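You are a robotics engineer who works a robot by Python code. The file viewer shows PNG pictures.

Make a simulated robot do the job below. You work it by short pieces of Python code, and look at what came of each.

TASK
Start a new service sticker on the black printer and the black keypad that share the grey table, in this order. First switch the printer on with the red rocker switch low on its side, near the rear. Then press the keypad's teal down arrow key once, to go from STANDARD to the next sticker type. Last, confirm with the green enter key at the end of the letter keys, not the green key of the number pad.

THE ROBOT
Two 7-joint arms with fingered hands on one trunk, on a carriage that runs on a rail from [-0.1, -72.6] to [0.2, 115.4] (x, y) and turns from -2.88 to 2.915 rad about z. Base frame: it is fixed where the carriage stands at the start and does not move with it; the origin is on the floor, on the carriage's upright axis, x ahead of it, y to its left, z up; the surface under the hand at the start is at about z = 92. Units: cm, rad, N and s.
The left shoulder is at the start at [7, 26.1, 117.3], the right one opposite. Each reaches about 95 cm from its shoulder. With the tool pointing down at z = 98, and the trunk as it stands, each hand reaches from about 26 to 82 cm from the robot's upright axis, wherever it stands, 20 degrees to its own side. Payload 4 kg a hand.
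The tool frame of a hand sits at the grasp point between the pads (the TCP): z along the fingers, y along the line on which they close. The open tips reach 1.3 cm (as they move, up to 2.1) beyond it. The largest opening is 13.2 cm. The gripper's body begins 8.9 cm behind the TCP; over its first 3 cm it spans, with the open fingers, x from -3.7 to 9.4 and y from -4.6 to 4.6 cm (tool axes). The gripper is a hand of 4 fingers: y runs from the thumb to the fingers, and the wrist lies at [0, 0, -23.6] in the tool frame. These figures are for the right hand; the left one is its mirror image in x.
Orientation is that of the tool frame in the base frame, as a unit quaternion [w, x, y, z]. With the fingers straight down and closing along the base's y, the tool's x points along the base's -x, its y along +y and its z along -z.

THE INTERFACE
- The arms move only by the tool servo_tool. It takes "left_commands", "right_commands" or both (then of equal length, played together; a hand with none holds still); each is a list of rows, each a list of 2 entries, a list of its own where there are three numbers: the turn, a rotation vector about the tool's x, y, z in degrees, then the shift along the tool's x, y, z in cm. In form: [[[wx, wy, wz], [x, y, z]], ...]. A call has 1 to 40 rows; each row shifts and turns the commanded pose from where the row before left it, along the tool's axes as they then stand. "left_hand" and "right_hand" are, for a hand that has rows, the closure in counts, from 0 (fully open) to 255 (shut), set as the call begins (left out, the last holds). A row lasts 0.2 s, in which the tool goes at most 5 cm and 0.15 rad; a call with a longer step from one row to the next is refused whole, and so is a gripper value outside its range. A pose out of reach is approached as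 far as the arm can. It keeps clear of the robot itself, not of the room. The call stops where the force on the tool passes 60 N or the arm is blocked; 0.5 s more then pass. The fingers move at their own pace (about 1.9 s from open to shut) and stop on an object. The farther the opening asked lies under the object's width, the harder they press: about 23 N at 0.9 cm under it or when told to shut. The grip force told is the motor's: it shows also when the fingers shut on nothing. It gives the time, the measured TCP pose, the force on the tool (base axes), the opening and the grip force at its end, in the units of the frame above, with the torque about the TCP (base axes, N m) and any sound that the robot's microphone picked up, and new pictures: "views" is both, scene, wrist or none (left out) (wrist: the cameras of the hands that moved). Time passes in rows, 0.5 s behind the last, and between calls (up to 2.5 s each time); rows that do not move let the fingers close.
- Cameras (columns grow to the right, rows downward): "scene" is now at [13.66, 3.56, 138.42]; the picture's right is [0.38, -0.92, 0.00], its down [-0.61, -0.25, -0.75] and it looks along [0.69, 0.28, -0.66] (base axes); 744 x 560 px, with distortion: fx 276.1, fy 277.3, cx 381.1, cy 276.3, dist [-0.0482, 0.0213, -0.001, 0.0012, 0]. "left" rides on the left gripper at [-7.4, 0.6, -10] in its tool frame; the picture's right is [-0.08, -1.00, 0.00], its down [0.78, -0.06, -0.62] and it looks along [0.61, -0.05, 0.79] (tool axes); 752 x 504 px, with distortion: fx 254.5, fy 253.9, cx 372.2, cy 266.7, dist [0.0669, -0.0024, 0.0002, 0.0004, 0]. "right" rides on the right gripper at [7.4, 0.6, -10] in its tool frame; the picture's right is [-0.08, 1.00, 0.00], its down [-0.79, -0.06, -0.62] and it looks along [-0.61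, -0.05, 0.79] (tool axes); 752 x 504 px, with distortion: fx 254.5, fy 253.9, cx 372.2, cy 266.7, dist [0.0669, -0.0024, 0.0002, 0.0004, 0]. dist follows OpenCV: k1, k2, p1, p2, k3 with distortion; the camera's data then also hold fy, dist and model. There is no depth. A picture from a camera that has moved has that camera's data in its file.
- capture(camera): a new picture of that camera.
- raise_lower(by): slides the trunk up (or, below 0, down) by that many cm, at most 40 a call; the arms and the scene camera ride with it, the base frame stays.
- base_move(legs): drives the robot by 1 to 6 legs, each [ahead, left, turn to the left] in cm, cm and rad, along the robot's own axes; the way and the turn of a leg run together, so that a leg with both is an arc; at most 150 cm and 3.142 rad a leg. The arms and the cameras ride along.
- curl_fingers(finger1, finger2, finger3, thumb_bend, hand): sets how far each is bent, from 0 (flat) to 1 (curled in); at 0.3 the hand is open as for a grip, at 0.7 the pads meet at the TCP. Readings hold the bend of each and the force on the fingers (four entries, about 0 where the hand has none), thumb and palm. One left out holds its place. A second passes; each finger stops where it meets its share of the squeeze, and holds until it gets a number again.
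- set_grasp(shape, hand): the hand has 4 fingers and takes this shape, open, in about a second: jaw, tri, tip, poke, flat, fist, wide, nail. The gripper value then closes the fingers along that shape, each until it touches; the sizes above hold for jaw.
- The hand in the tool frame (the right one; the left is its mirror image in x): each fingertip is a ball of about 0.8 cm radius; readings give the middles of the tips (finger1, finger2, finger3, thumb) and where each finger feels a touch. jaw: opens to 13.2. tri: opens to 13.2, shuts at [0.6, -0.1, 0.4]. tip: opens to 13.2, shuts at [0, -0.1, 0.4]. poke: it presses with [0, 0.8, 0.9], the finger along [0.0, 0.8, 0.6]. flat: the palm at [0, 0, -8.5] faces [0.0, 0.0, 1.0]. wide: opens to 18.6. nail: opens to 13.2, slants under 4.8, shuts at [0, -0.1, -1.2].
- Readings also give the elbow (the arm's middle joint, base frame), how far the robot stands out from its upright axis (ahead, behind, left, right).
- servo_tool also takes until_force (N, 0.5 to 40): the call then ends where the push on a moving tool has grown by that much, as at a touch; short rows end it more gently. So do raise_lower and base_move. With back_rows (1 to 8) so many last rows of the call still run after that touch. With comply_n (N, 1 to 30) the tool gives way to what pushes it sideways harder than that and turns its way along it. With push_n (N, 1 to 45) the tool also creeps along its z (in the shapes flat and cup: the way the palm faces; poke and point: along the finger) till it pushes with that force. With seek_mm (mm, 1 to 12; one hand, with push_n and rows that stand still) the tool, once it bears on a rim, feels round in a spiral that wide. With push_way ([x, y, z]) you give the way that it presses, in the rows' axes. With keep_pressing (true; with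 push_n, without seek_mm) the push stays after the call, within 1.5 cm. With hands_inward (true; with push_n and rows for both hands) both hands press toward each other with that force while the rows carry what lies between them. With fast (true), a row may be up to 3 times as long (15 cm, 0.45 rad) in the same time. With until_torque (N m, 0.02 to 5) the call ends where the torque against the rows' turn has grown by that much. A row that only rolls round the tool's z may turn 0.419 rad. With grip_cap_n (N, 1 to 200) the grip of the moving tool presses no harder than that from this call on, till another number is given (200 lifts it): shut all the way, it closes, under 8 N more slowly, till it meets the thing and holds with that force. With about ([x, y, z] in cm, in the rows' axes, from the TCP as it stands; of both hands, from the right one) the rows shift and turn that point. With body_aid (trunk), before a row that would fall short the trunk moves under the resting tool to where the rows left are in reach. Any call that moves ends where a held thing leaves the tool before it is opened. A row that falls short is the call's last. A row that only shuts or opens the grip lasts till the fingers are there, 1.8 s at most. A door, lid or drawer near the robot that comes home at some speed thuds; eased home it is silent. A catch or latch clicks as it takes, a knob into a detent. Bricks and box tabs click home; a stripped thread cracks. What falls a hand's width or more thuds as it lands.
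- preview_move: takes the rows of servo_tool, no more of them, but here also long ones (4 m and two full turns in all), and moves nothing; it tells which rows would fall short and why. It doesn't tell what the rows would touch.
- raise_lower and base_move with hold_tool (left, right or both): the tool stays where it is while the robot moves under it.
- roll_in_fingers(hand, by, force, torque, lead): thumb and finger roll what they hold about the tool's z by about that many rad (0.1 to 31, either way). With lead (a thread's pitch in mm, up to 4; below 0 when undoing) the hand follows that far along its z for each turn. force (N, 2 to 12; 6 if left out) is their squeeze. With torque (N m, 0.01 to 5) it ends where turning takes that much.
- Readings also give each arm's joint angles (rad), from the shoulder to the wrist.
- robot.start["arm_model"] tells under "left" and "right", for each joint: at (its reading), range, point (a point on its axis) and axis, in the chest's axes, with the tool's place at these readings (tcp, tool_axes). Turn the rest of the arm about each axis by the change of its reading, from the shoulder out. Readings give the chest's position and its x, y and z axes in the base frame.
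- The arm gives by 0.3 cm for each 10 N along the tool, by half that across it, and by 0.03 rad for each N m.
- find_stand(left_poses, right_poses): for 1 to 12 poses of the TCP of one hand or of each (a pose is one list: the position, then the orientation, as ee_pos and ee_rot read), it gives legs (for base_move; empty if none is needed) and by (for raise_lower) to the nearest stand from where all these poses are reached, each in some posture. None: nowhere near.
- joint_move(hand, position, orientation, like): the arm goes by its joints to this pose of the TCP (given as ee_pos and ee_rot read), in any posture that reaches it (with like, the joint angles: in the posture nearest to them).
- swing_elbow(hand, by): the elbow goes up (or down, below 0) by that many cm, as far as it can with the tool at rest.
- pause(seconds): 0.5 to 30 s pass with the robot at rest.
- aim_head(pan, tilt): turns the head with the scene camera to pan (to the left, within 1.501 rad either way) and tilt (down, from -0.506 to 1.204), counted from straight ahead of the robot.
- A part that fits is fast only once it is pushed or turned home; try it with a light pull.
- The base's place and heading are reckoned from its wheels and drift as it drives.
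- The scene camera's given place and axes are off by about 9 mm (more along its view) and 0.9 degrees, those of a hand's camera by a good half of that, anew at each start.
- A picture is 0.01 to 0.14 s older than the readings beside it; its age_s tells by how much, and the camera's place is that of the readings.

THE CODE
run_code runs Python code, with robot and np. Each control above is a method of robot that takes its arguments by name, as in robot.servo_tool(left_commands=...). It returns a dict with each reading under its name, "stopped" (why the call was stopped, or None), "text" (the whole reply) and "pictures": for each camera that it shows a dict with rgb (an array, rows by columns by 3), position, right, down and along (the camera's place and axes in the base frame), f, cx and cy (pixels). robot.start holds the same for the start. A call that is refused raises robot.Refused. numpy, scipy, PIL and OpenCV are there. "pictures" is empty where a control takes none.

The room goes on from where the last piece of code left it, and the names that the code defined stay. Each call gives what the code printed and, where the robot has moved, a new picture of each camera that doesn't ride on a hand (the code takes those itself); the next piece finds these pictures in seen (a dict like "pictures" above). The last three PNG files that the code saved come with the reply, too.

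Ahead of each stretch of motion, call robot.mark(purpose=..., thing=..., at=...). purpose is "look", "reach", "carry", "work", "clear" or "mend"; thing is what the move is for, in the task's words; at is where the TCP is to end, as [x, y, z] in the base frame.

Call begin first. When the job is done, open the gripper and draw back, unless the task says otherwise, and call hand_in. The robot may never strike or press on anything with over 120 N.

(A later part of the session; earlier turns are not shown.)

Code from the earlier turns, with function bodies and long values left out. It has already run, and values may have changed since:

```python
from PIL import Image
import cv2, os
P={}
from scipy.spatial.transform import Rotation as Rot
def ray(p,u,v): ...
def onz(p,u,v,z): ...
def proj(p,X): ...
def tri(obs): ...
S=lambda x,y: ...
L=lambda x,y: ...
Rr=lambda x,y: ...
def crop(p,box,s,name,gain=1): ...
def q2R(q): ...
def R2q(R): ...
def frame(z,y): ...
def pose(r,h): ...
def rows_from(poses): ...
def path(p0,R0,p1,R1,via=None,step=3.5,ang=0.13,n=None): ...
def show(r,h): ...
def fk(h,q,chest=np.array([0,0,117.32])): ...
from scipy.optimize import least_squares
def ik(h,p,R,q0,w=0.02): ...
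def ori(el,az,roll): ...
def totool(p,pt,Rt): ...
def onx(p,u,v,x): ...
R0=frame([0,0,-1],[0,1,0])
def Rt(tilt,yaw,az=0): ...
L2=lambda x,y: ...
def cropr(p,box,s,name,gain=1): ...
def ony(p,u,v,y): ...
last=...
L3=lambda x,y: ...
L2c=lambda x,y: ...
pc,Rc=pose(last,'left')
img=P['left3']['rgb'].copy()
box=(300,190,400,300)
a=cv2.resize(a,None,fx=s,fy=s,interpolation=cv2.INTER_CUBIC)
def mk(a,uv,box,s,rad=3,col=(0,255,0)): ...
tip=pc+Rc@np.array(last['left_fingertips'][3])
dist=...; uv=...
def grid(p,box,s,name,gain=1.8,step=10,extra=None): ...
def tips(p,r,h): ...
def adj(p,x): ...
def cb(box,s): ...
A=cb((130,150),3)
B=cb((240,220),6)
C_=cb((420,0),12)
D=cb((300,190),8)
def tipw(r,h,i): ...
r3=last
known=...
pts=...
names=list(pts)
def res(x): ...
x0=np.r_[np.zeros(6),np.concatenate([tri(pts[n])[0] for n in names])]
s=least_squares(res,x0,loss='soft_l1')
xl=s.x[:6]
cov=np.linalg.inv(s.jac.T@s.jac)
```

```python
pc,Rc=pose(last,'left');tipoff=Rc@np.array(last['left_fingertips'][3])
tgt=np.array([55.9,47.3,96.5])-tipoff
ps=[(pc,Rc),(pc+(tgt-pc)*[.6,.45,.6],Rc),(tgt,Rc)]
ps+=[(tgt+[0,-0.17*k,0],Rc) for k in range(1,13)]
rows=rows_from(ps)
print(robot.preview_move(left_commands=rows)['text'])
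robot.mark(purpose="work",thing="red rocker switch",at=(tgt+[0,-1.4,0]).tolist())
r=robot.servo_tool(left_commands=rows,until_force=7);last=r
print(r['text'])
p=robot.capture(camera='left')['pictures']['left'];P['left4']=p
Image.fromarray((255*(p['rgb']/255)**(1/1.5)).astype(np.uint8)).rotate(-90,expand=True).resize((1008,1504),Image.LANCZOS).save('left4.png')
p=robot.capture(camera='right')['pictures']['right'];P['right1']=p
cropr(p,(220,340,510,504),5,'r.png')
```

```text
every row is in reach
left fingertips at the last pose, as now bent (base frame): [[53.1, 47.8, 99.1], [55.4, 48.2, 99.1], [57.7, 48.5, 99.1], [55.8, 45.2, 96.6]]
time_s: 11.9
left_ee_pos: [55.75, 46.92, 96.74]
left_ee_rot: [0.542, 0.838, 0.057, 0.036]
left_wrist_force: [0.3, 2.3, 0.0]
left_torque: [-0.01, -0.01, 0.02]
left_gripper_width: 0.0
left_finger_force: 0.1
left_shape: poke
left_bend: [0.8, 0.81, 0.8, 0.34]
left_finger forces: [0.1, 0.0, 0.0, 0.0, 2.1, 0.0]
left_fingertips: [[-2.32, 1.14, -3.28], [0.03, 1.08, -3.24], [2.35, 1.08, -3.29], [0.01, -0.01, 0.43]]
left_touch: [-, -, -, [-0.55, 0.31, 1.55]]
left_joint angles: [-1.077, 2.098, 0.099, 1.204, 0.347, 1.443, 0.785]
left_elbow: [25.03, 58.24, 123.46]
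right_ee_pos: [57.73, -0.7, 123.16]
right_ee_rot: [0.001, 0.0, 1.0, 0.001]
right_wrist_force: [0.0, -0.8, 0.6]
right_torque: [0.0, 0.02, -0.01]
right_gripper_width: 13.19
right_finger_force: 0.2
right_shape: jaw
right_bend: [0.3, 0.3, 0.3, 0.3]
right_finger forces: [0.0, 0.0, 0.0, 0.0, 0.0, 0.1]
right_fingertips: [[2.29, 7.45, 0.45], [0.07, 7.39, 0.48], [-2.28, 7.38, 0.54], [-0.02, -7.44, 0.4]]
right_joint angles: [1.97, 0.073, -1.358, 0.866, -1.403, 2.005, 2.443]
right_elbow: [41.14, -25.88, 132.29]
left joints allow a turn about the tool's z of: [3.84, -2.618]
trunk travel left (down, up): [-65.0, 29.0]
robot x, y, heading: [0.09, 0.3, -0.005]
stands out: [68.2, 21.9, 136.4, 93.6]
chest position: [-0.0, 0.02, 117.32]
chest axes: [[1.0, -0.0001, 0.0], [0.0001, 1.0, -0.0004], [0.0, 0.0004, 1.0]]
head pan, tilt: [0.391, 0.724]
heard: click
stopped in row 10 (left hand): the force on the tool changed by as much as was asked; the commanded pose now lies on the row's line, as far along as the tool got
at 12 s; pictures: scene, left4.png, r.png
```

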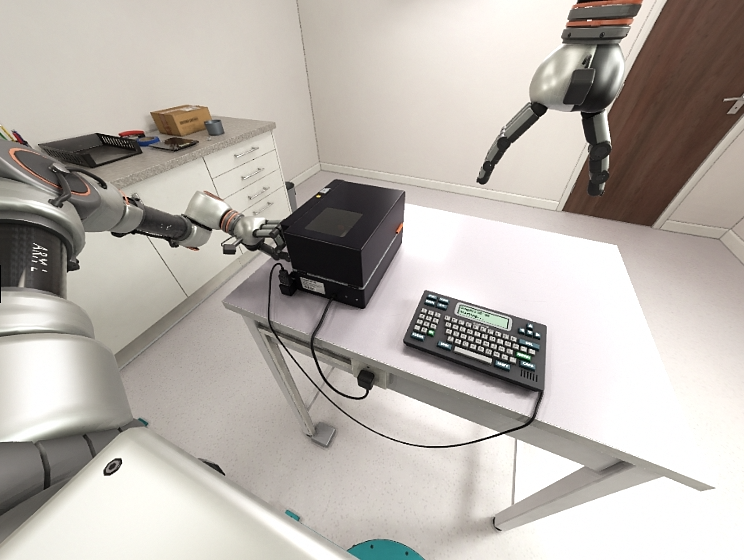

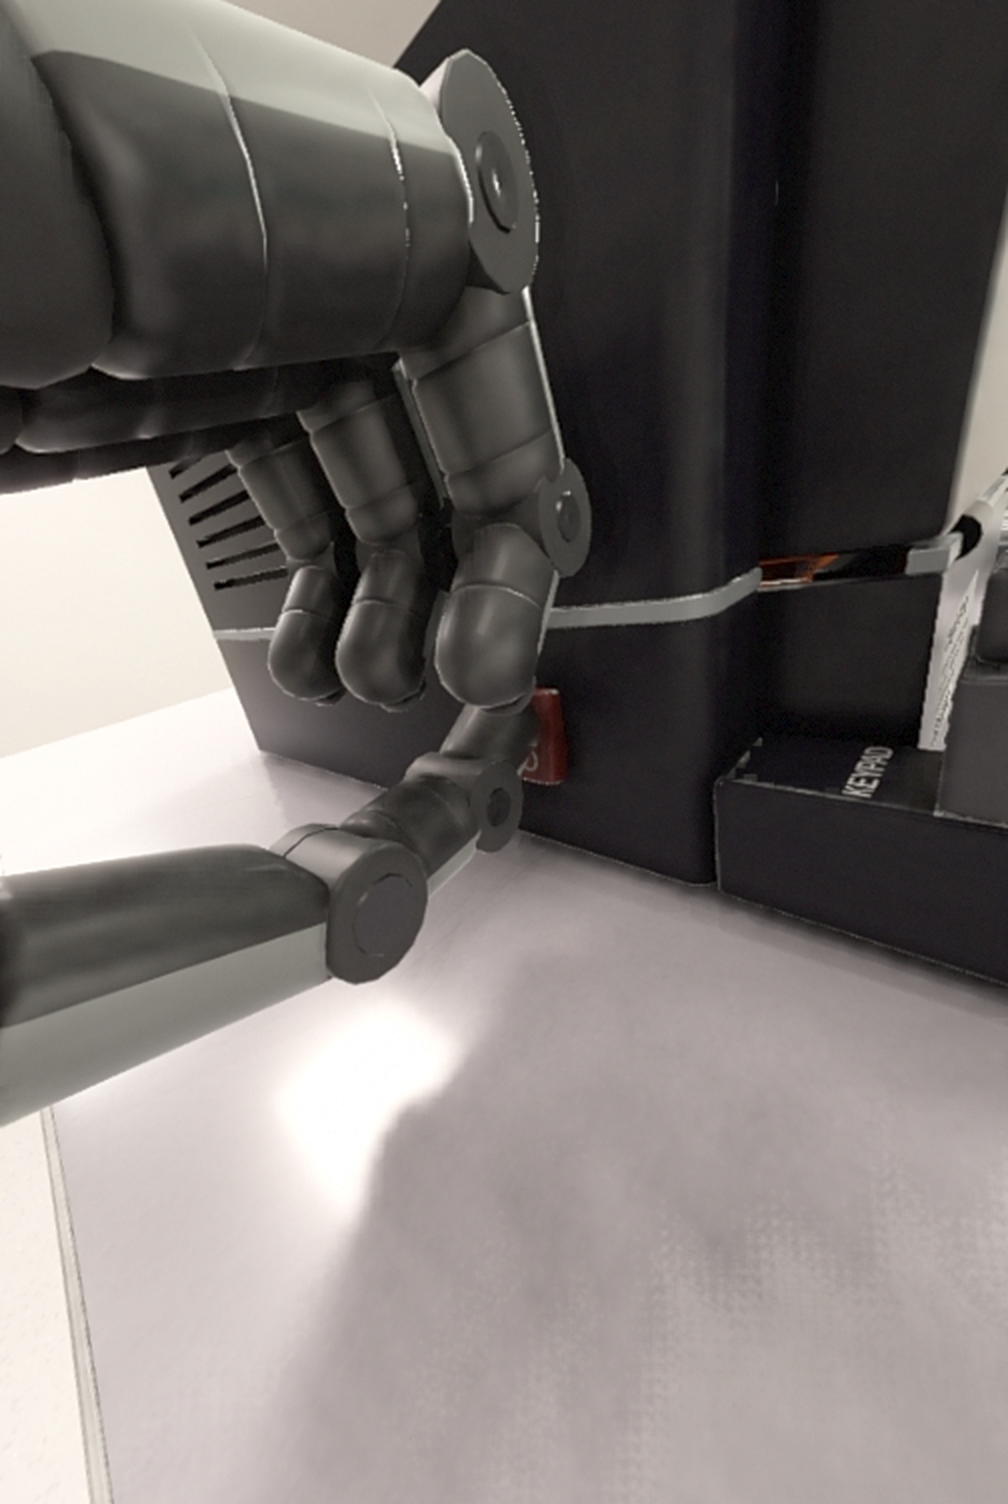

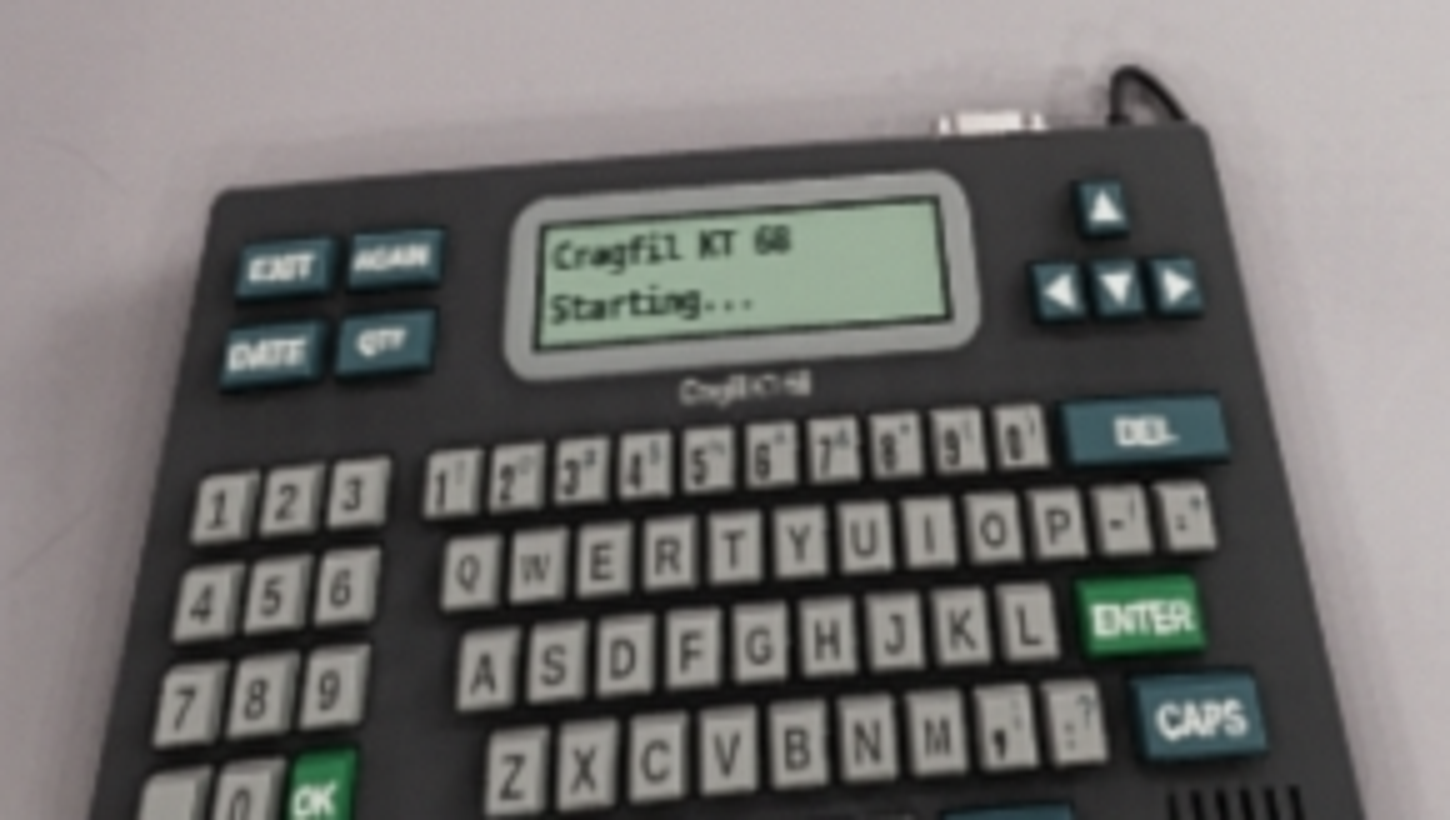

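```python
pc,Rc=pose(last,'left')
WL=(np.array([50,58,110.]),Rt(50,165,10))
ps=[(pc,Rc),(pc+[0,.8,0],Rc)]+path(pc+[0,.8,0],Rc,*WL,via=[55.5,56,98.5])[1:]
rows=rows_from(ps)
pv=robot.preview_move(left_commands=rows)['text'];print(len(rows),pv)
assert pv.startswith('every')
robot.mark(purpose="clear",thing="red rocker switch",at=WL[0].tolist())
r=robot.servo_tool(left_commands=rows);show(r,'left')
robot.mark(purpose="reach",thing="teal down arrow key",at=[54,-9,104])
r=robot.set_grasp(shape="poke",hand="right");last=r;show(r,'right')
rr2=r
p=robot.capture(camera='right')['pictures']['right'];P['right2']=p
cropr(p,(220,340,510,504),5,'r.png')
grid(p,(280,190,520,380),6,'b.png',gain=1.5,extra=tips(p,r,'right'))
grid(P['right'],(170,160,630,330),3,'a.png',gain=1.5,extra=tips(P['right'],robot.start,'right'))
```

```text
9 every row is in reach
left fingertips at the last pose, as now bent (base frame): [[47.1, 59.6, 112.4], [49.3, 59.6, 112.9], [51.6, 59.6, 113.3], [50.0, 57.5, 109.7]]
stopped None
time_s 14.2
left_ee_pos [50.07, 57.82, 110.02]
left_ee_rot [0.412, 0.906, -0.038, 0.094]
left_wrist_force [0.0, -0.2, 0.8]
left_torque [-0.02, 0.02, -0.01]
left_gripper_width 0.0
left_finger_force 0.0
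left_shape poke
left_bend [0.8, 0.81, 0.8, 0.34]
left_finger forces [0.0, 0.0, 0.1, 0.0, 0.1, 0.0]
left_fingertips [[-2.32, 1.14, -3.28], [0.03, 1.08, -3.24], [2.35, 1.08, -3.29], [0.01, -0.01, 0.43]]
left_joint angles [-0.496, 2.021, -0.152, 1.059, -0.058, 1.625, 0.812]
left_elbow [17.26, 59.83, 129.72]
left joints allow a turn about the tool's z of [4.014, -2.793]
chest position [-0.04, -0.02, 117.32]
stopped None
time_s 15.8
right_ee_pos [57.73, -0.73, 123.17]
right_ee_rot [0.001, 0.0, 1.0, 0.001]
right_wrist_force [-0.6, 0.1, 0.0]
right_torque [0.01, 0.02, -0.02]
right_gripper_width 0.01
right_finger_force 0.1
right_shape poke
right_bend [0.81, 0.79, 0.81, 0.86]
right_finger forces [0.0, 0.0, 0.0, 0.0, 0.1, 0.0]
right_fingertips [[2.25, 0.85, -3.07], [0.04, 1.12, -2.78], [-2.37, 0.93, -3.08], [-0.11, 0.32, 0.46]]
right_joint angles [1.97, 0.073, -1.358, 0.866, -1.403, 2.005, 2.443]
right_elbow [41.14, -25.88, 132.29]
chest position [-0.0, -0.02, 117.32]
at 16 s; pictures: scene, r.png, b.png, a.png
```

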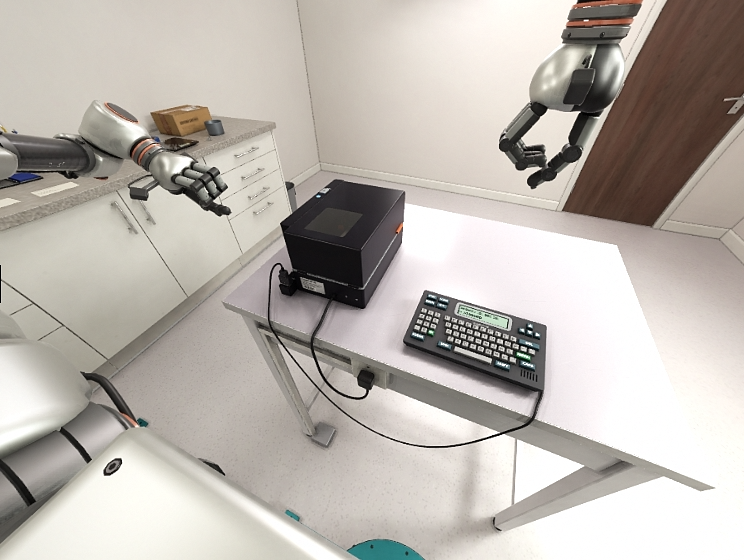

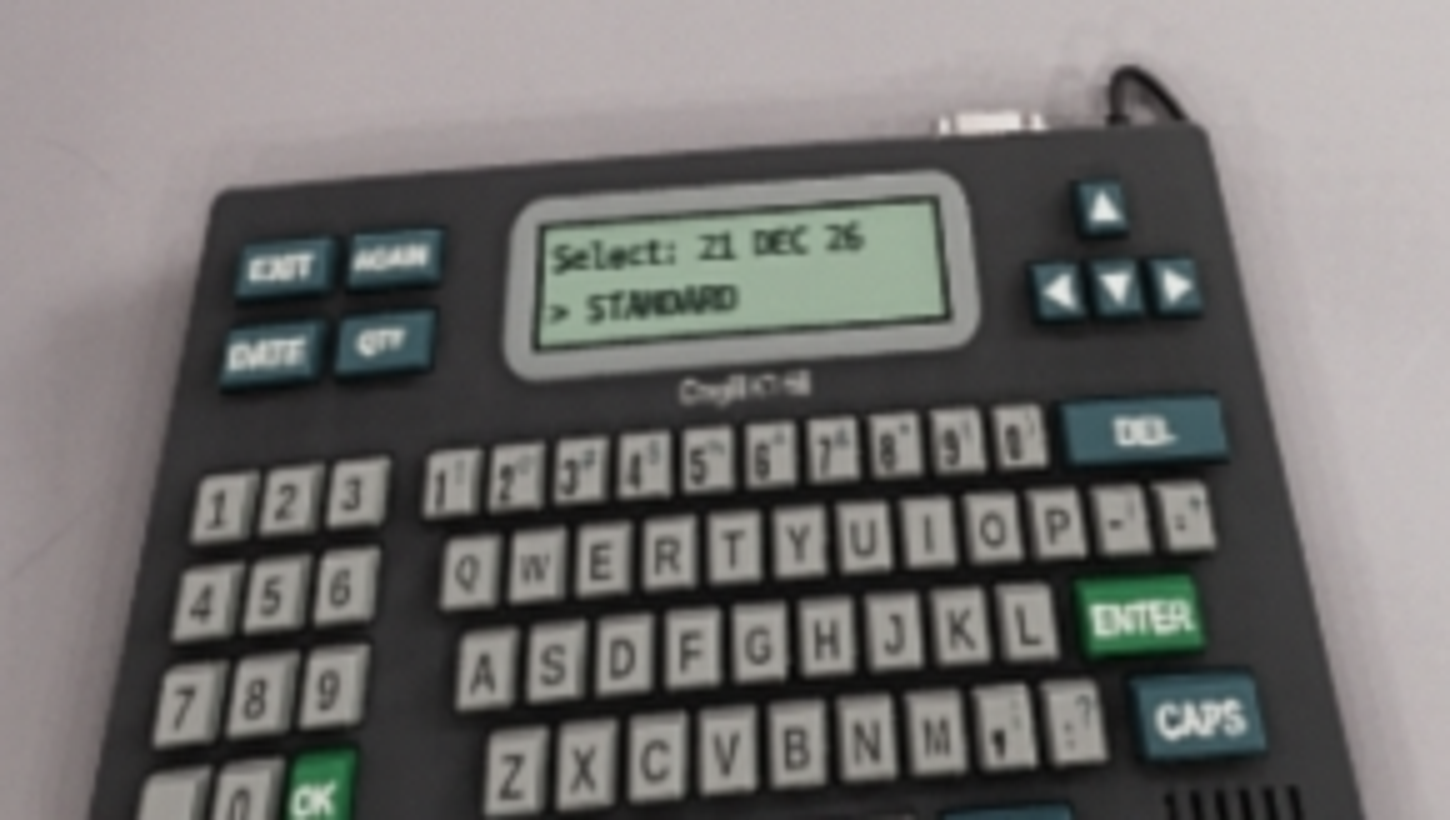

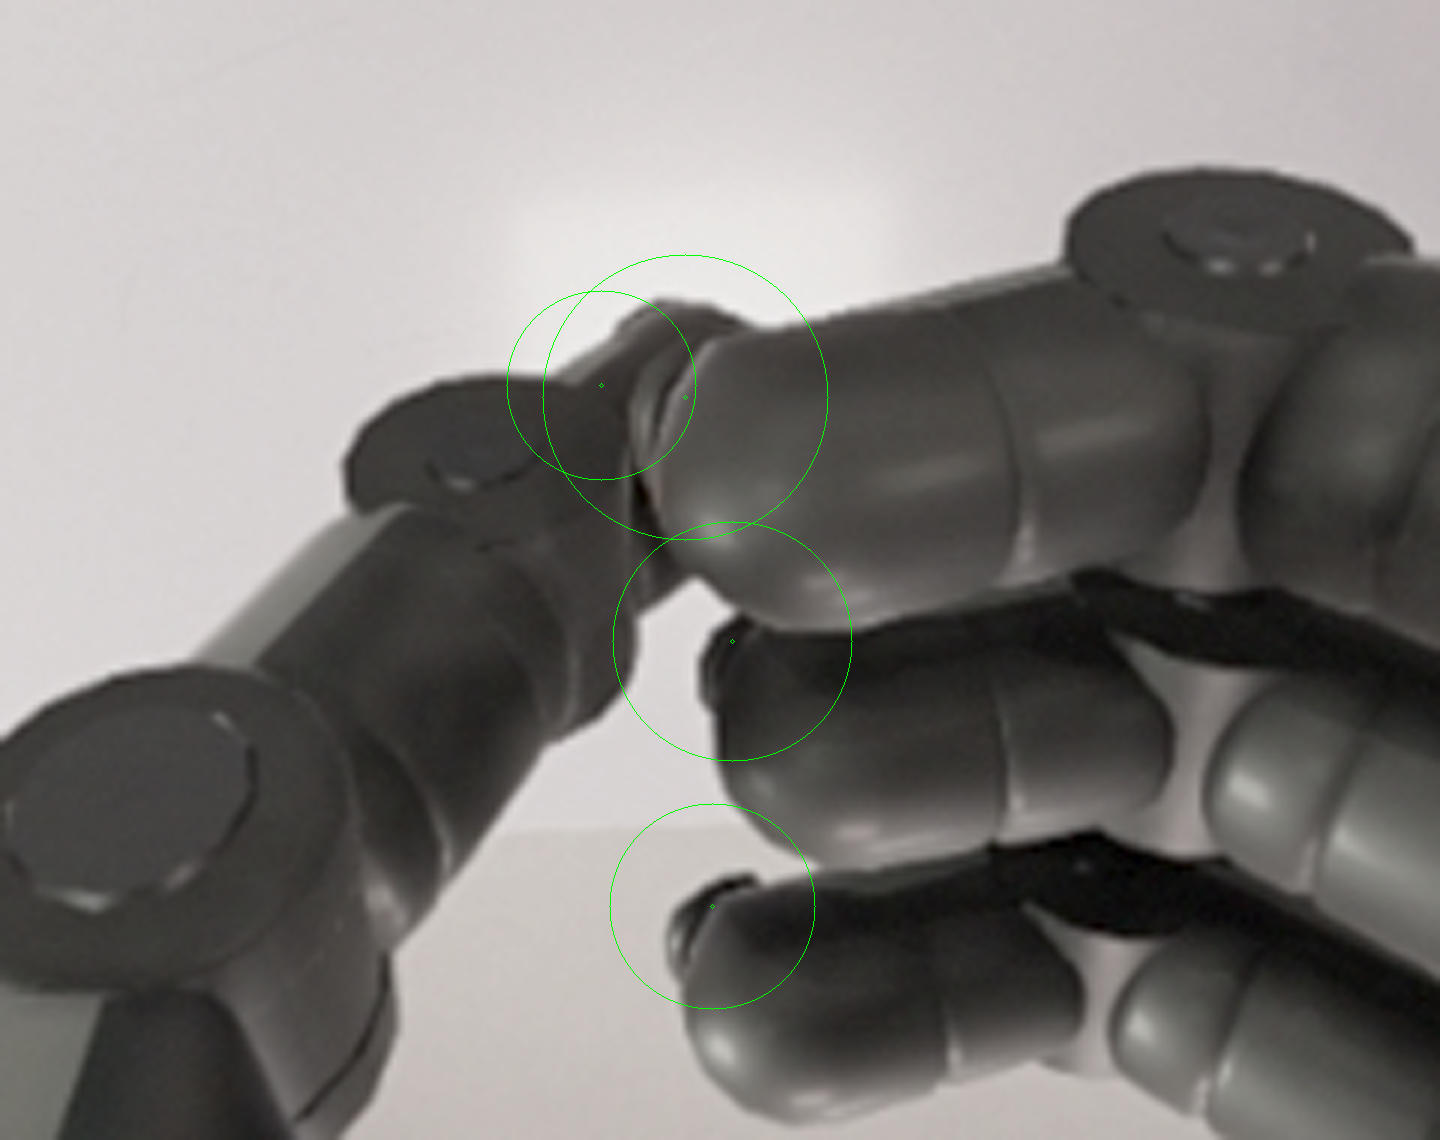

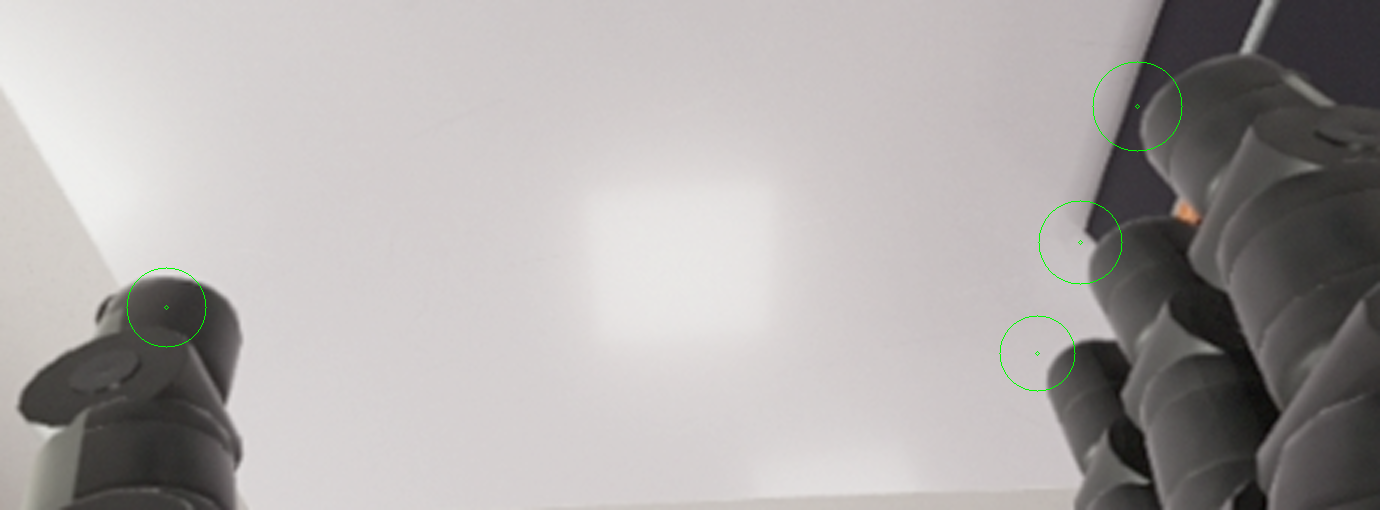

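```python
A=cb((170,160),3);B=cb((280,190),6)
knownR=[(P['right'],tipw(robot.start,'right',0),A(1200,112),3),(P['right'],tipw(robot.start,'right',1),A(1136,261),2.5),(P['right'],tipw(robot.start,'right',2),A(1090,378),2.5),(P['right'],tipw(robot.start,'right',3),A(186,325),3),
(P['right2'],tipw(rr2,'right',0),B(810,482),3),(P['right2'],tipw(rr2,'right',1),B(842,742),3),(P['right2'],tipw(rr2,'right',2),B(790,1017),3),(P['right2'],tipw(rr2,'right',3),B(695,435),3)]
def res(x):
    return np.concatenate([x[:3]/0.4,x[3:6]/0.4]+[(proj(adj(p,x),X)[0]-uv)/s for p,X,uv,s in knownR])
s=least_squares(res,np.zeros(6));xr=s.x;print(xr,s.fun)
pa=adj(P['right'],xr)
for n,(a,b) in dict(enter=(S(1214,782),Rr(607,81)),down=(S(1238,691),Rr(618,212)),ok=(S(845,690),Rr(935,12)),exit=(S(848,546),Rr(950,221))).items(): print(n,tri([a,(pa,*b[1:])]),onz(pa,*b[1:],95.5))
def Rk(tilt,yaw): return (Rot.from_euler('y',-tilt,degrees=True)*Rot.from_euler('z',yaw,degrees=True)).as_matrix()@R0
print(Rk(18,90))
pc,Rc=pose(last,'right')
V1=(np.array([55.5,-6.5,110.]),Rk(10,50));V2=(np.array([53.8,-10,101.]),Rk(18,90))
p1=path(pc,Rc,*V1);p2=path(*V1,*V2);p3=path(*V2,[53.8,-10,96],V2[1]);p4=path([53.8,-10,96],V2[1],[48,-9,95],V2[1])
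print(robot.preview_move(right_commands=rows_from(p1+p2[1:]+p3[1:]+p4[1:]))['text'])
```

```text
[-0.56 -0.42  0.48  0.04 -0.04  0.18] [-1.4  -1.06  1.21  0.09 -0.1   0.46  0.89  1.53  0.5   0.62 -0.23  0.09
 -0.08  1.06 -0.52 -0.45 -0.53 -1.28  0.68 -1.59 -1.22 -0.  ]
enter (array([48.27, -8.65, 95.81]), [np.float64(0.8413722524208154), np.float64(0.8413722524208148)]) [48.38 -7.86 95.5 ]
down (array([53.8 , -9.49, 96.02]), [np.float64(0.8772058924533579), np.float64(0.8772058924533537)]) [53.95 -8.71 95.5 ]
ok (array([47.26,  7.9 , 95.97]), [np.float64(0.8819997534179198), np.float64(0.8819997534179174)]) [47.38  8.92 95.5 ]
exit (array([55.67, 10.  , 97.01]), [np.float64(0.8324198587757587), np.float64(0.8324198587757539)]) [56.11 11.35 95.5 ]
[[-0.   -0.95  0.31]
 [-1.    0.    0.  ]
 [-0.   -0.31 -0.95]]
every row is in reach
right fingertips at the last pose, as now bent (base frame): [[46.1, -11.4, 97.7], [46.0, -9.1, 97.3], [46.1, -6.8, 97.7], [47.8, -9.1, 94.4]]
at 16 s; pictures: scene
```

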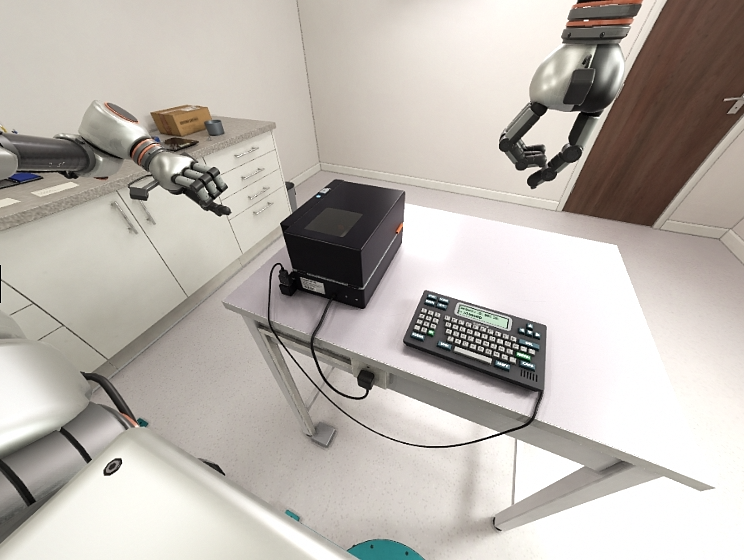

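```python
V2=(np.array([53.9,-9,102.]),Rk(18,90))
robot.mark(purpose="reach",thing="teal down arrow key",at=V2[0].tolist())
r=robot.servo_tool(right_commands=rows_from(p1));rr3=r;show(r,'right')
assert r['stopped'] is None
P['right3']=robot.capture(camera='right')['pictures']['right']
r=robot.servo_tool(right_commands=rows_from(path(*V1,*V2)));rr4=r;last=r;show(r,'right')
P['right4']=robot.capture(camera='right')['pictures']['right']
Image.fromarray(P['right3']['rgb']).resize((1504,1008),Image.LANCZOS).save('r3.png')
Image.fromarray(P['right4']['rgb']).resize((1504,1008),Image.LANCZOS).save('r4.png')
```

```text
stopped None
time_s 18.1
right_ee_pos [55.49, -6.61, 110.03]
right_ee_rot [0.076, -0.422, 0.902, -0.038]
right_wrist_force [1.0, 0.5, 0.3]
right_torque [0.01, 0.03, -0.01]
right_gripper_width 0.01
right_finger_force 0.0
right_shape poke
right_bend [0.81, 0.81, 0.81, 0.34]
right_finger forces [0.0, 0.0, 0.1, 0.1, 0.0, 0.0]
right_fingertips [[2.29, 1.1, -3.35], [0.02, 1.11, -3.21], [-2.21, 1.05, -3.3], [-0.07, 0.06, 0.44]]
right_joint angles [1.88, 0.396, -1.545, 1.51, -1.45, 1.662, 1.815]
right_elbow [40.75, -37.69, 128.15]
right joints allow a turn about the tool's z of [1.222, -4.712]
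chest position [-0.01, -0.01, 117.32]
stopped None
time_s 20.0
right_ee_pos [53.84, -9.16, 102.0]
right_ee_rot [0.11, -0.698, 0.699, -0.109]
right_wrist_force [0.0, -0.6, 0.5]
right_torque [-0.01, 0.0, -0.01]
right_gripper_width 0.01
right_finger_force 0.0
right_shape poke
right_bend [0.81, 0.81, 0.81, 0.34]
right_finger forces [0.0, 0.0, 0.1, 0.0, 0.0, 0.1]
right_fingertips [[2.29, 1.1, -3.35], [0.02, 1.11, -3.21], [-2.21, 1.05, -3.3], [-0.07, 0.06, 0.44]]
right_joint angles [1.801, 0.517, -1.614, 1.796, -1.656, 1.504, 1.285]
right_elbow [40.15, -41.83, 124.85]
right joints allow a turn about the tool's z of [1.745, -4.189]
chest position [-0.01, 0.08, 117.33]
at 20 s; pictures: scene, r3.png, r4.png
```

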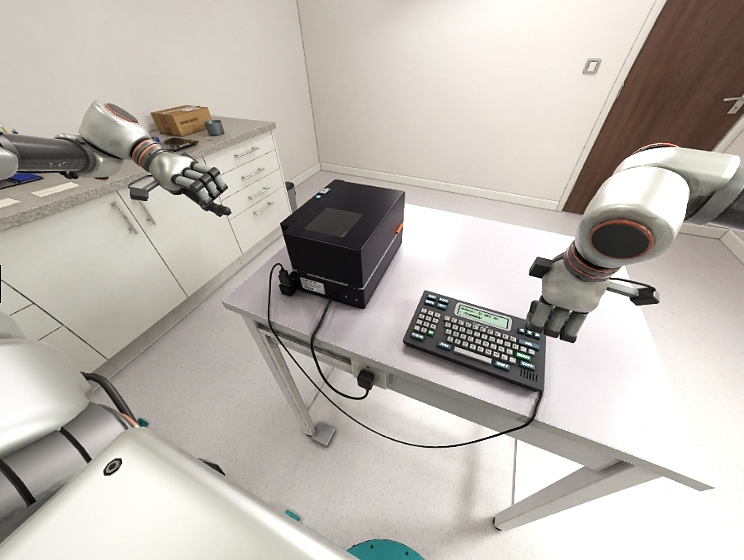

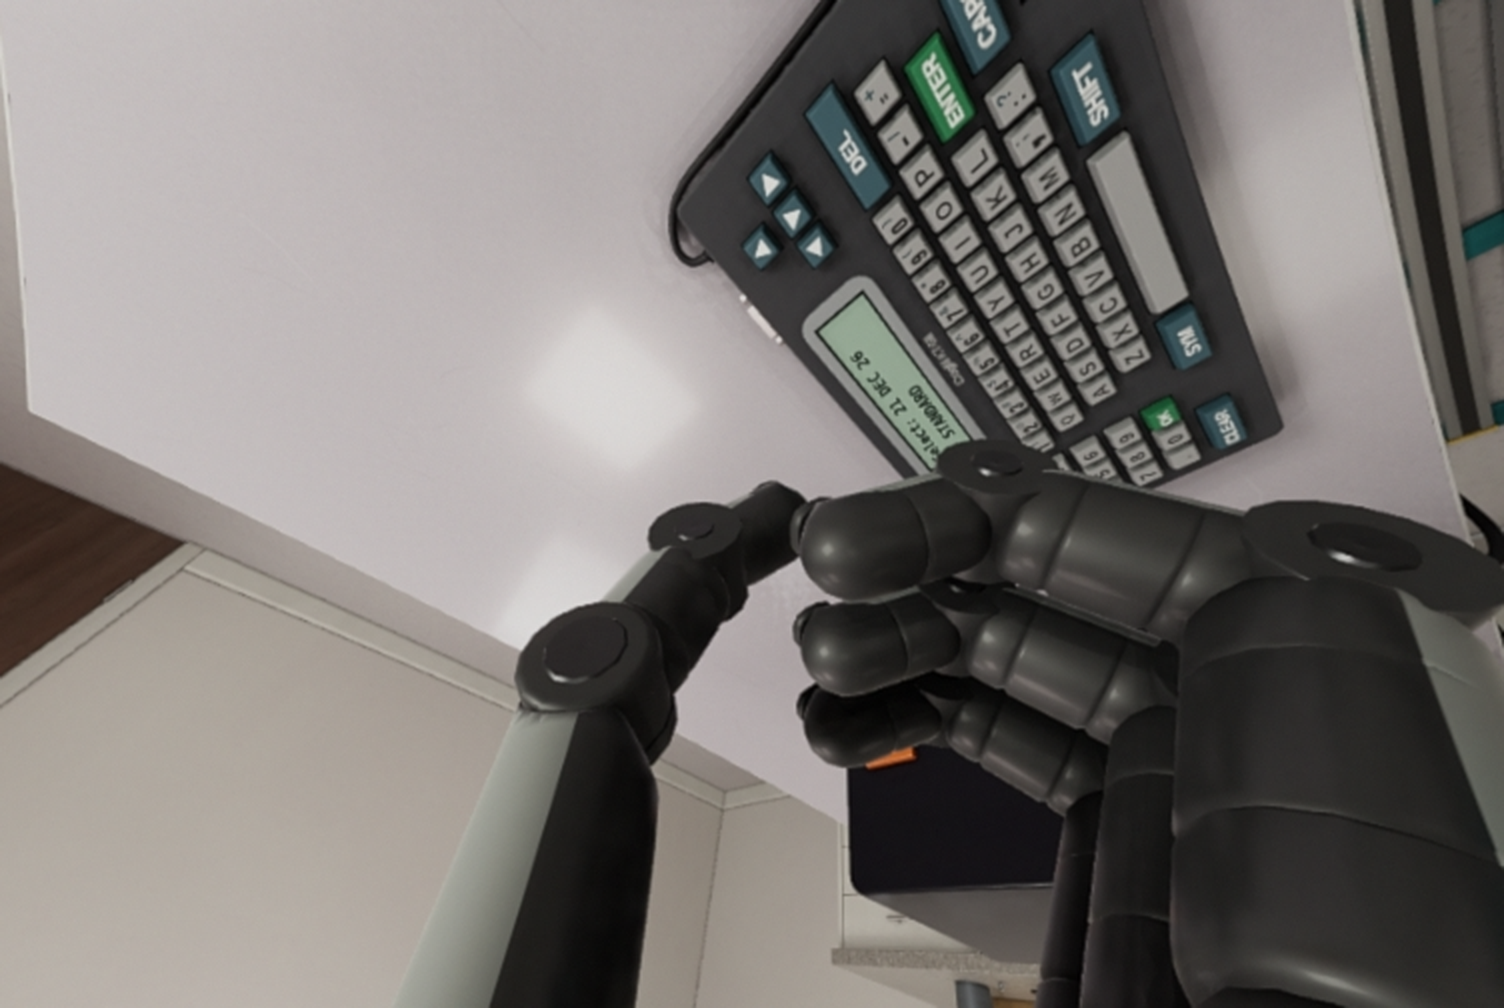

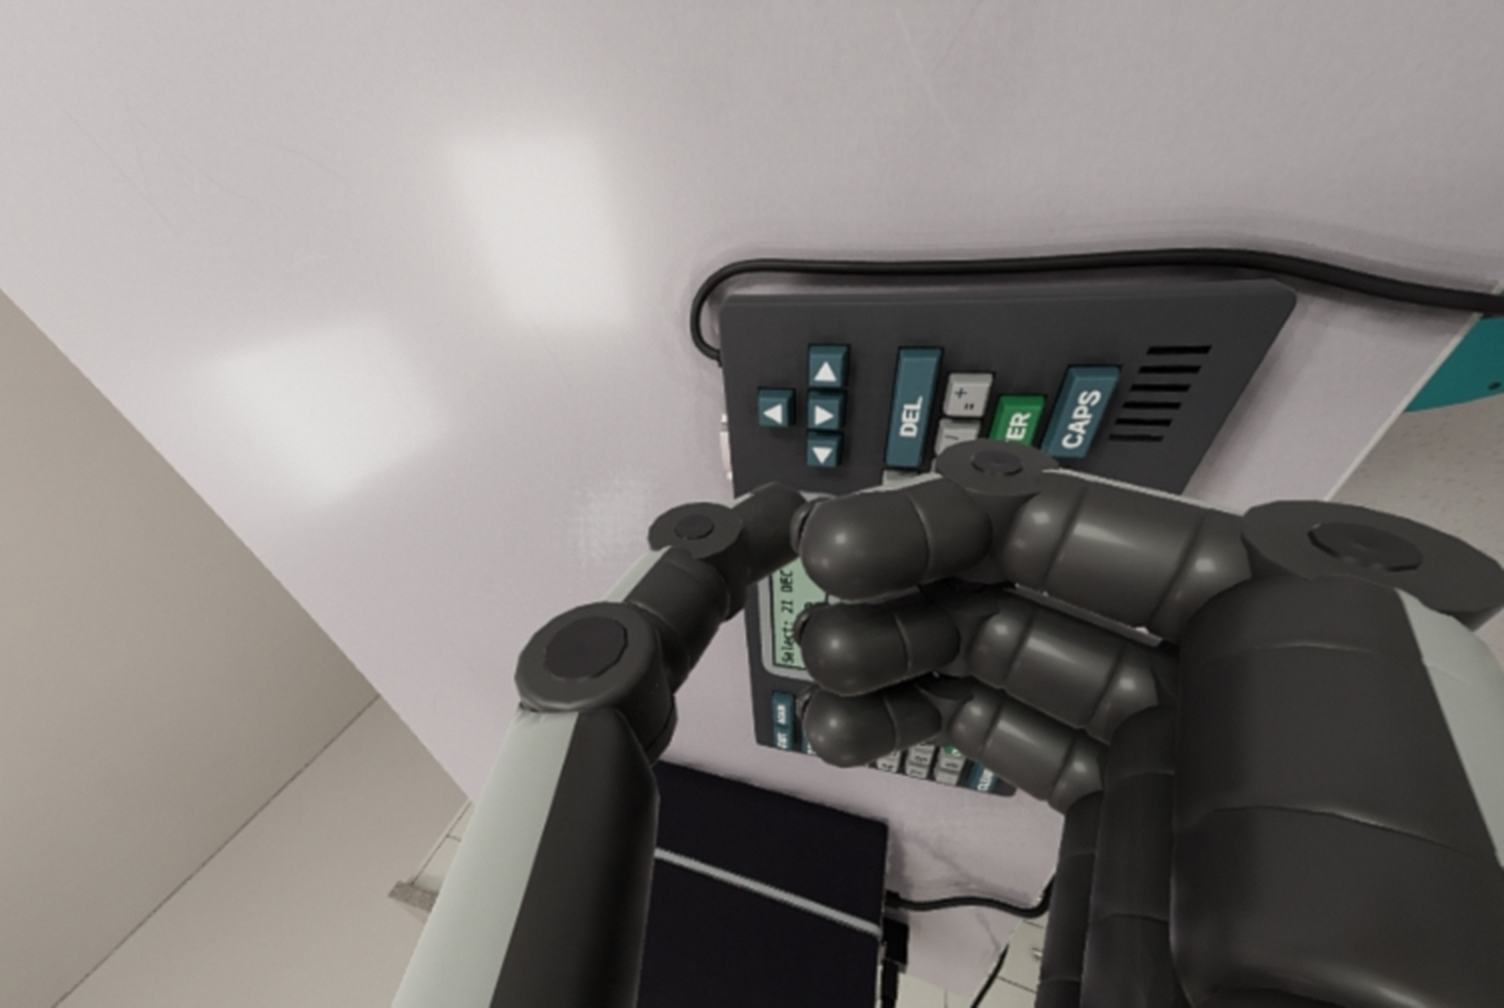

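```python
def h2(k): return lambda x,y:(k,(x+.5)/2-.5,(y+.5)/2-.5)
a,b,c=h2('right2'),h2('right3'),h2('right4')
def cen(k,u,v,rad):
    g=P[k]['rgb'].astype(float)[...,0]
    for _ in range(3):
        yy,xx=np.mgrid[:g.shape[0],:g.shape[1]];m=(xx-u)**2+(yy-v)**2<=rad**2
        lo=np.percentile(g[m],25);w=np.clip(g-lo-8,0,None)*m
        u,v=(w*xx).sum()/w.sum(),(w*yy).sum()/w.sum()
    return (k,u,v)
KP={'down':[cen(*a(618,212),5),cen(*b(793,217),7),cen(*c(824,414),8)],
'up':[cen(*a(623,245),5),cen(*b(762,249),7),cen(*c(775,412),8)],
'rt':[cen(*a(594,213),5),cen(*b(771,183),7),cen(*c(826,372),8)],
'lt':[cen(*a(640,211),5),cen(*b(815,247),6.5),cen(*c(822,453),7)],
'del':[a(606,155),b(851,153),c(911,416)],
'caps':[a(584,40),c(1081,418)],
'enter':[a(607,81),b(943,91)],
'tc':[a(511,668),b(28,411)],'door':[a(655,789),b(190,543)]}
sig={n:0.5 for n in KP};sig.update(tc=1,door=1,enter=.8,caps=1);sig['del']=1
B=cb((280,190),6)
grid(P['right3'],(310,220,520,400),6,'b.png',gain=1.7,extra=tips(adj(P['right3'],xr),rr3,'right'))
def BA(KP,sig,known,views,wk=1):
    names=list(KP);nv=len(views)
    def cam(k,x):
        i=views.index(k);q=adj(P[k],x[:6]);return adj(q,x[6+6*i:12+6*i])
    def res(x):
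        cams={k:cam(k,x) for k in views}
        out=[x[:3]/0.5,x[3:6]/0.4]+[x[6+6*i:12+6*i]/np.array([.05,.05,.05,.08,.08,.08]) for i in range(nv)]
        for p,X,uv,s in known: out.append(wk*(proj(adj(p,x),X)[0]-uv)/s)
        o=6+6*nv
        for i,n in enumerate(names):
            for k,u,v in KP[n]: out.append((proj(cams[k],x[o+3*i:o+3+3*i])[0]-[u,v])/sig[n])
        return np.concatenate(out)
    x0=np.r_[xr,np.zeros(6*nv),np.concatenate([tri([(adj(P[k],xr),u,v) for k,u,v in KP[n]])[0] for n in names])]
    s=least_squares(res,x0,loss='soft_l1');o=6+6*nv
    sd=np.sqrt(np.diag(np.linalg.inv(s.jac.T@s.jac)))
    print('cal',s.x[:6],sd[:6],'rms',np.sqrt(np.mean(s.fun**2)));print(s.x[6:o].reshape(-1,6))
    X={n:s.x[o+3*i:o+3+3*i] for i,n in enumerate(names)}
    for i,n in enumerate(names[:9]):print(n,X[n],sd[o+3*i:o+3+3*i])
    return s.x[:6],X,{k:cam(k,s.x) for k in views}
views=['right2','right3','right4']
xr1,X1,cams=BA(KP,sig,knownR,views)
xr2,X2,cams2=BA(KP,sig,knownR,views,wk=0.01)
```

```text
cal [-0.48 -0.38  0.47  0.03 -0.51 -0.22] [0.11 0.08 0.13 0.23 0.37 0.32] rms 0.543276899876391
[[-0.01 -0.01 -0.02  0.02 -0.02  0.  ]
 [-0.07  0.01  0.02 -0.02 -0.03 -0.02]
 [ 0.03  0.01  0.01 -0.01  0.02  0.01]]
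down [53.99 -9.16 95.54] [0.08 0.12 0.27]
up [55.53 -9.2  95.68] [0.08 0.12 0.27]
rt [ 53.9  -10.54  95.55] [0.08 0.11 0.28]
lt [53.95 -7.79 95.57] [0.07 0.12 0.26]
del [51.26 -9.14 95.21] [0.09 0.13 0.31]
caps [46.7  -9.15 94.83] [0.13 0.16 0.3 ]
enter [48.28 -8.31 95.03] [0.1  0.14 0.38]
tc [100.34 -34.11  92.76] [1.19 0.67 0.77]
door [295.8  -64.71  12.63] [20.44  4.81  9.77]
cal [-0.85  0.14  0.17  0.17 -0.3  -0.09] [0.22 0.3  0.47 0.3  0.41 0.38] rms 0.23923586350848294
[[ 0.   -0.01 -0.01  0.02  0.    0.  ]
 [-0.02  0.01  0.01 -0.02 -0.02 -0.01]
 [ 0.01 -0.   -0.    0.    0.01  0.  ]]
down [54.06 -9.24 96.6 ] [0.15 0.16 0.59]
up [55.57 -9.27 96.73] [0.14 0.16 0.58]
rt [ 53.97 -10.59  96.64] [0.15 0.16 0.6 ]
lt [54.03 -7.89 96.6 ] [0.15 0.17 0.58]
del [51.39 -9.22 96.29] [0.18 0.18 0.61]
caps [46.94 -9.21 95.92] [0.23 0.2  0.6 ]
enter [48.46 -8.4  96.11] [0.2  0.19 0.64]
tc [100.05 -33.91  93.33] [1.15 0.67 0.91]
door [302.64 -65.98   8.9 ] [23.34  5.32 11.48]
at 20 s; pictures: b.png
```

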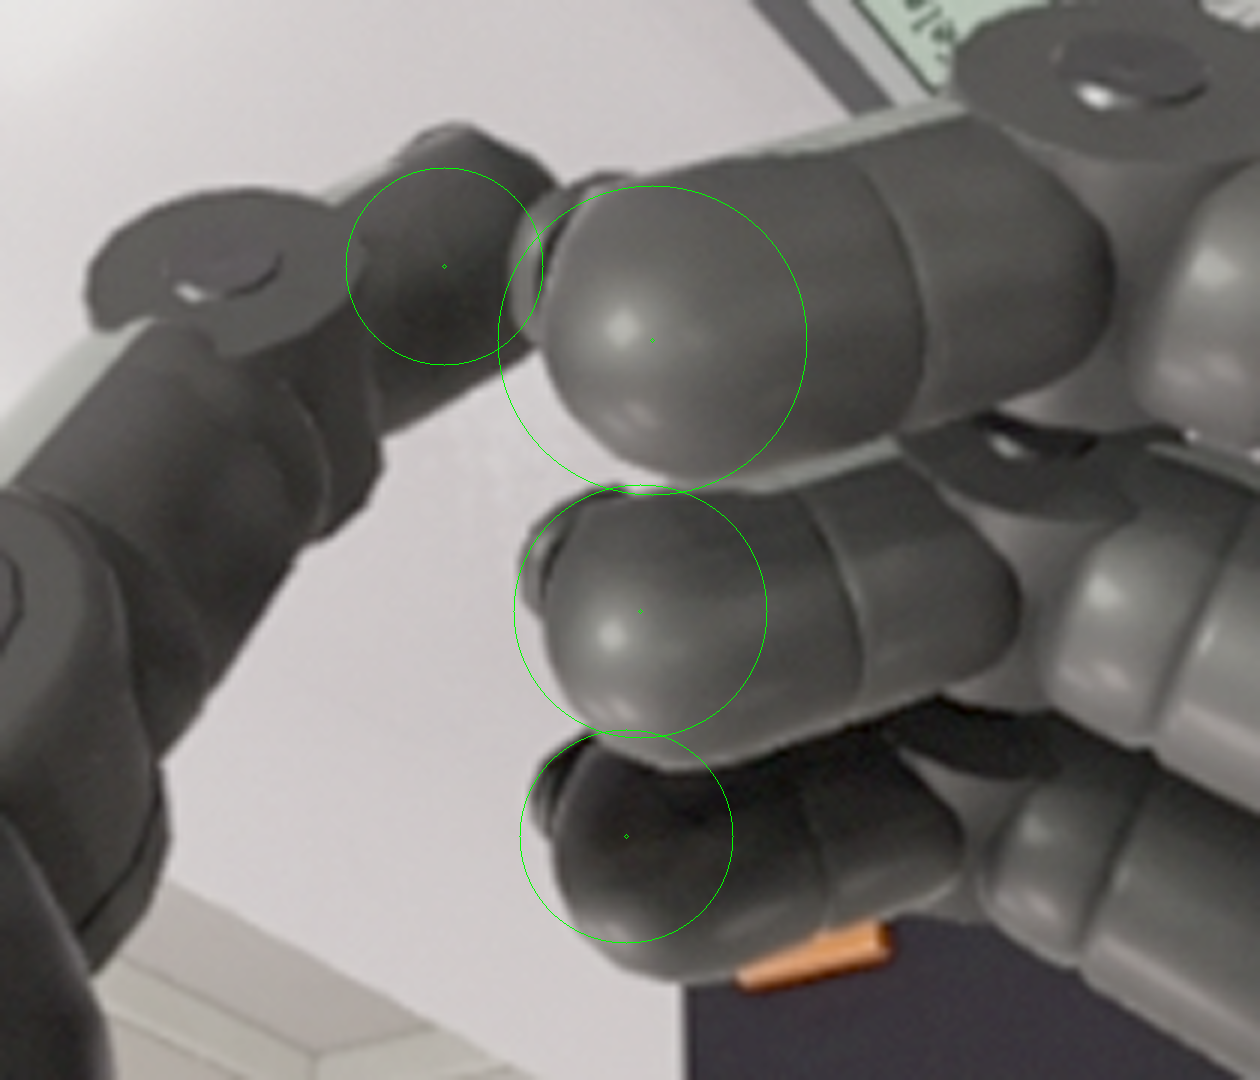

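```python
def plane_fit(X,ns):
    M=np.array([X[n] for n in ns]);co=np.linalg.lstsq(np.c_[M[:,:2],np.ones(len(M))],M[:,2],rcond=None)[0];return co
co=plane_fit(X2,['down','up','rt','lt','del','caps','enter']);print(co)
res_=0.04
xs=np.arange(58,43,-res_);ys=np.arange(13,-13,-res_)
def rect(p,co):
    XX,YY=np.meshgrid(xs,ys,indexing='ij');W=np.stack([XX,YY,co[0]*XX+co[1]*YY+co[2]],-1)
    uv=proj(p,W.reshape(-1,3)).reshape(XX.shape+(2,)).astype(np.float32)
    return cv2.remap(p['rgb'],uv[...,0],uv[...,1],cv2.INTER_CUBIC),uv
RI={k:rect(cams2[k],co) for k in views}
Image.fromarray(np.concatenate([RI[k][0] for k in views],0)).resize((975,1688)).save('rect.png')
```

```text
[ 0.09 -0.01 91.45]
at 20 s; pictures: rect.png
```

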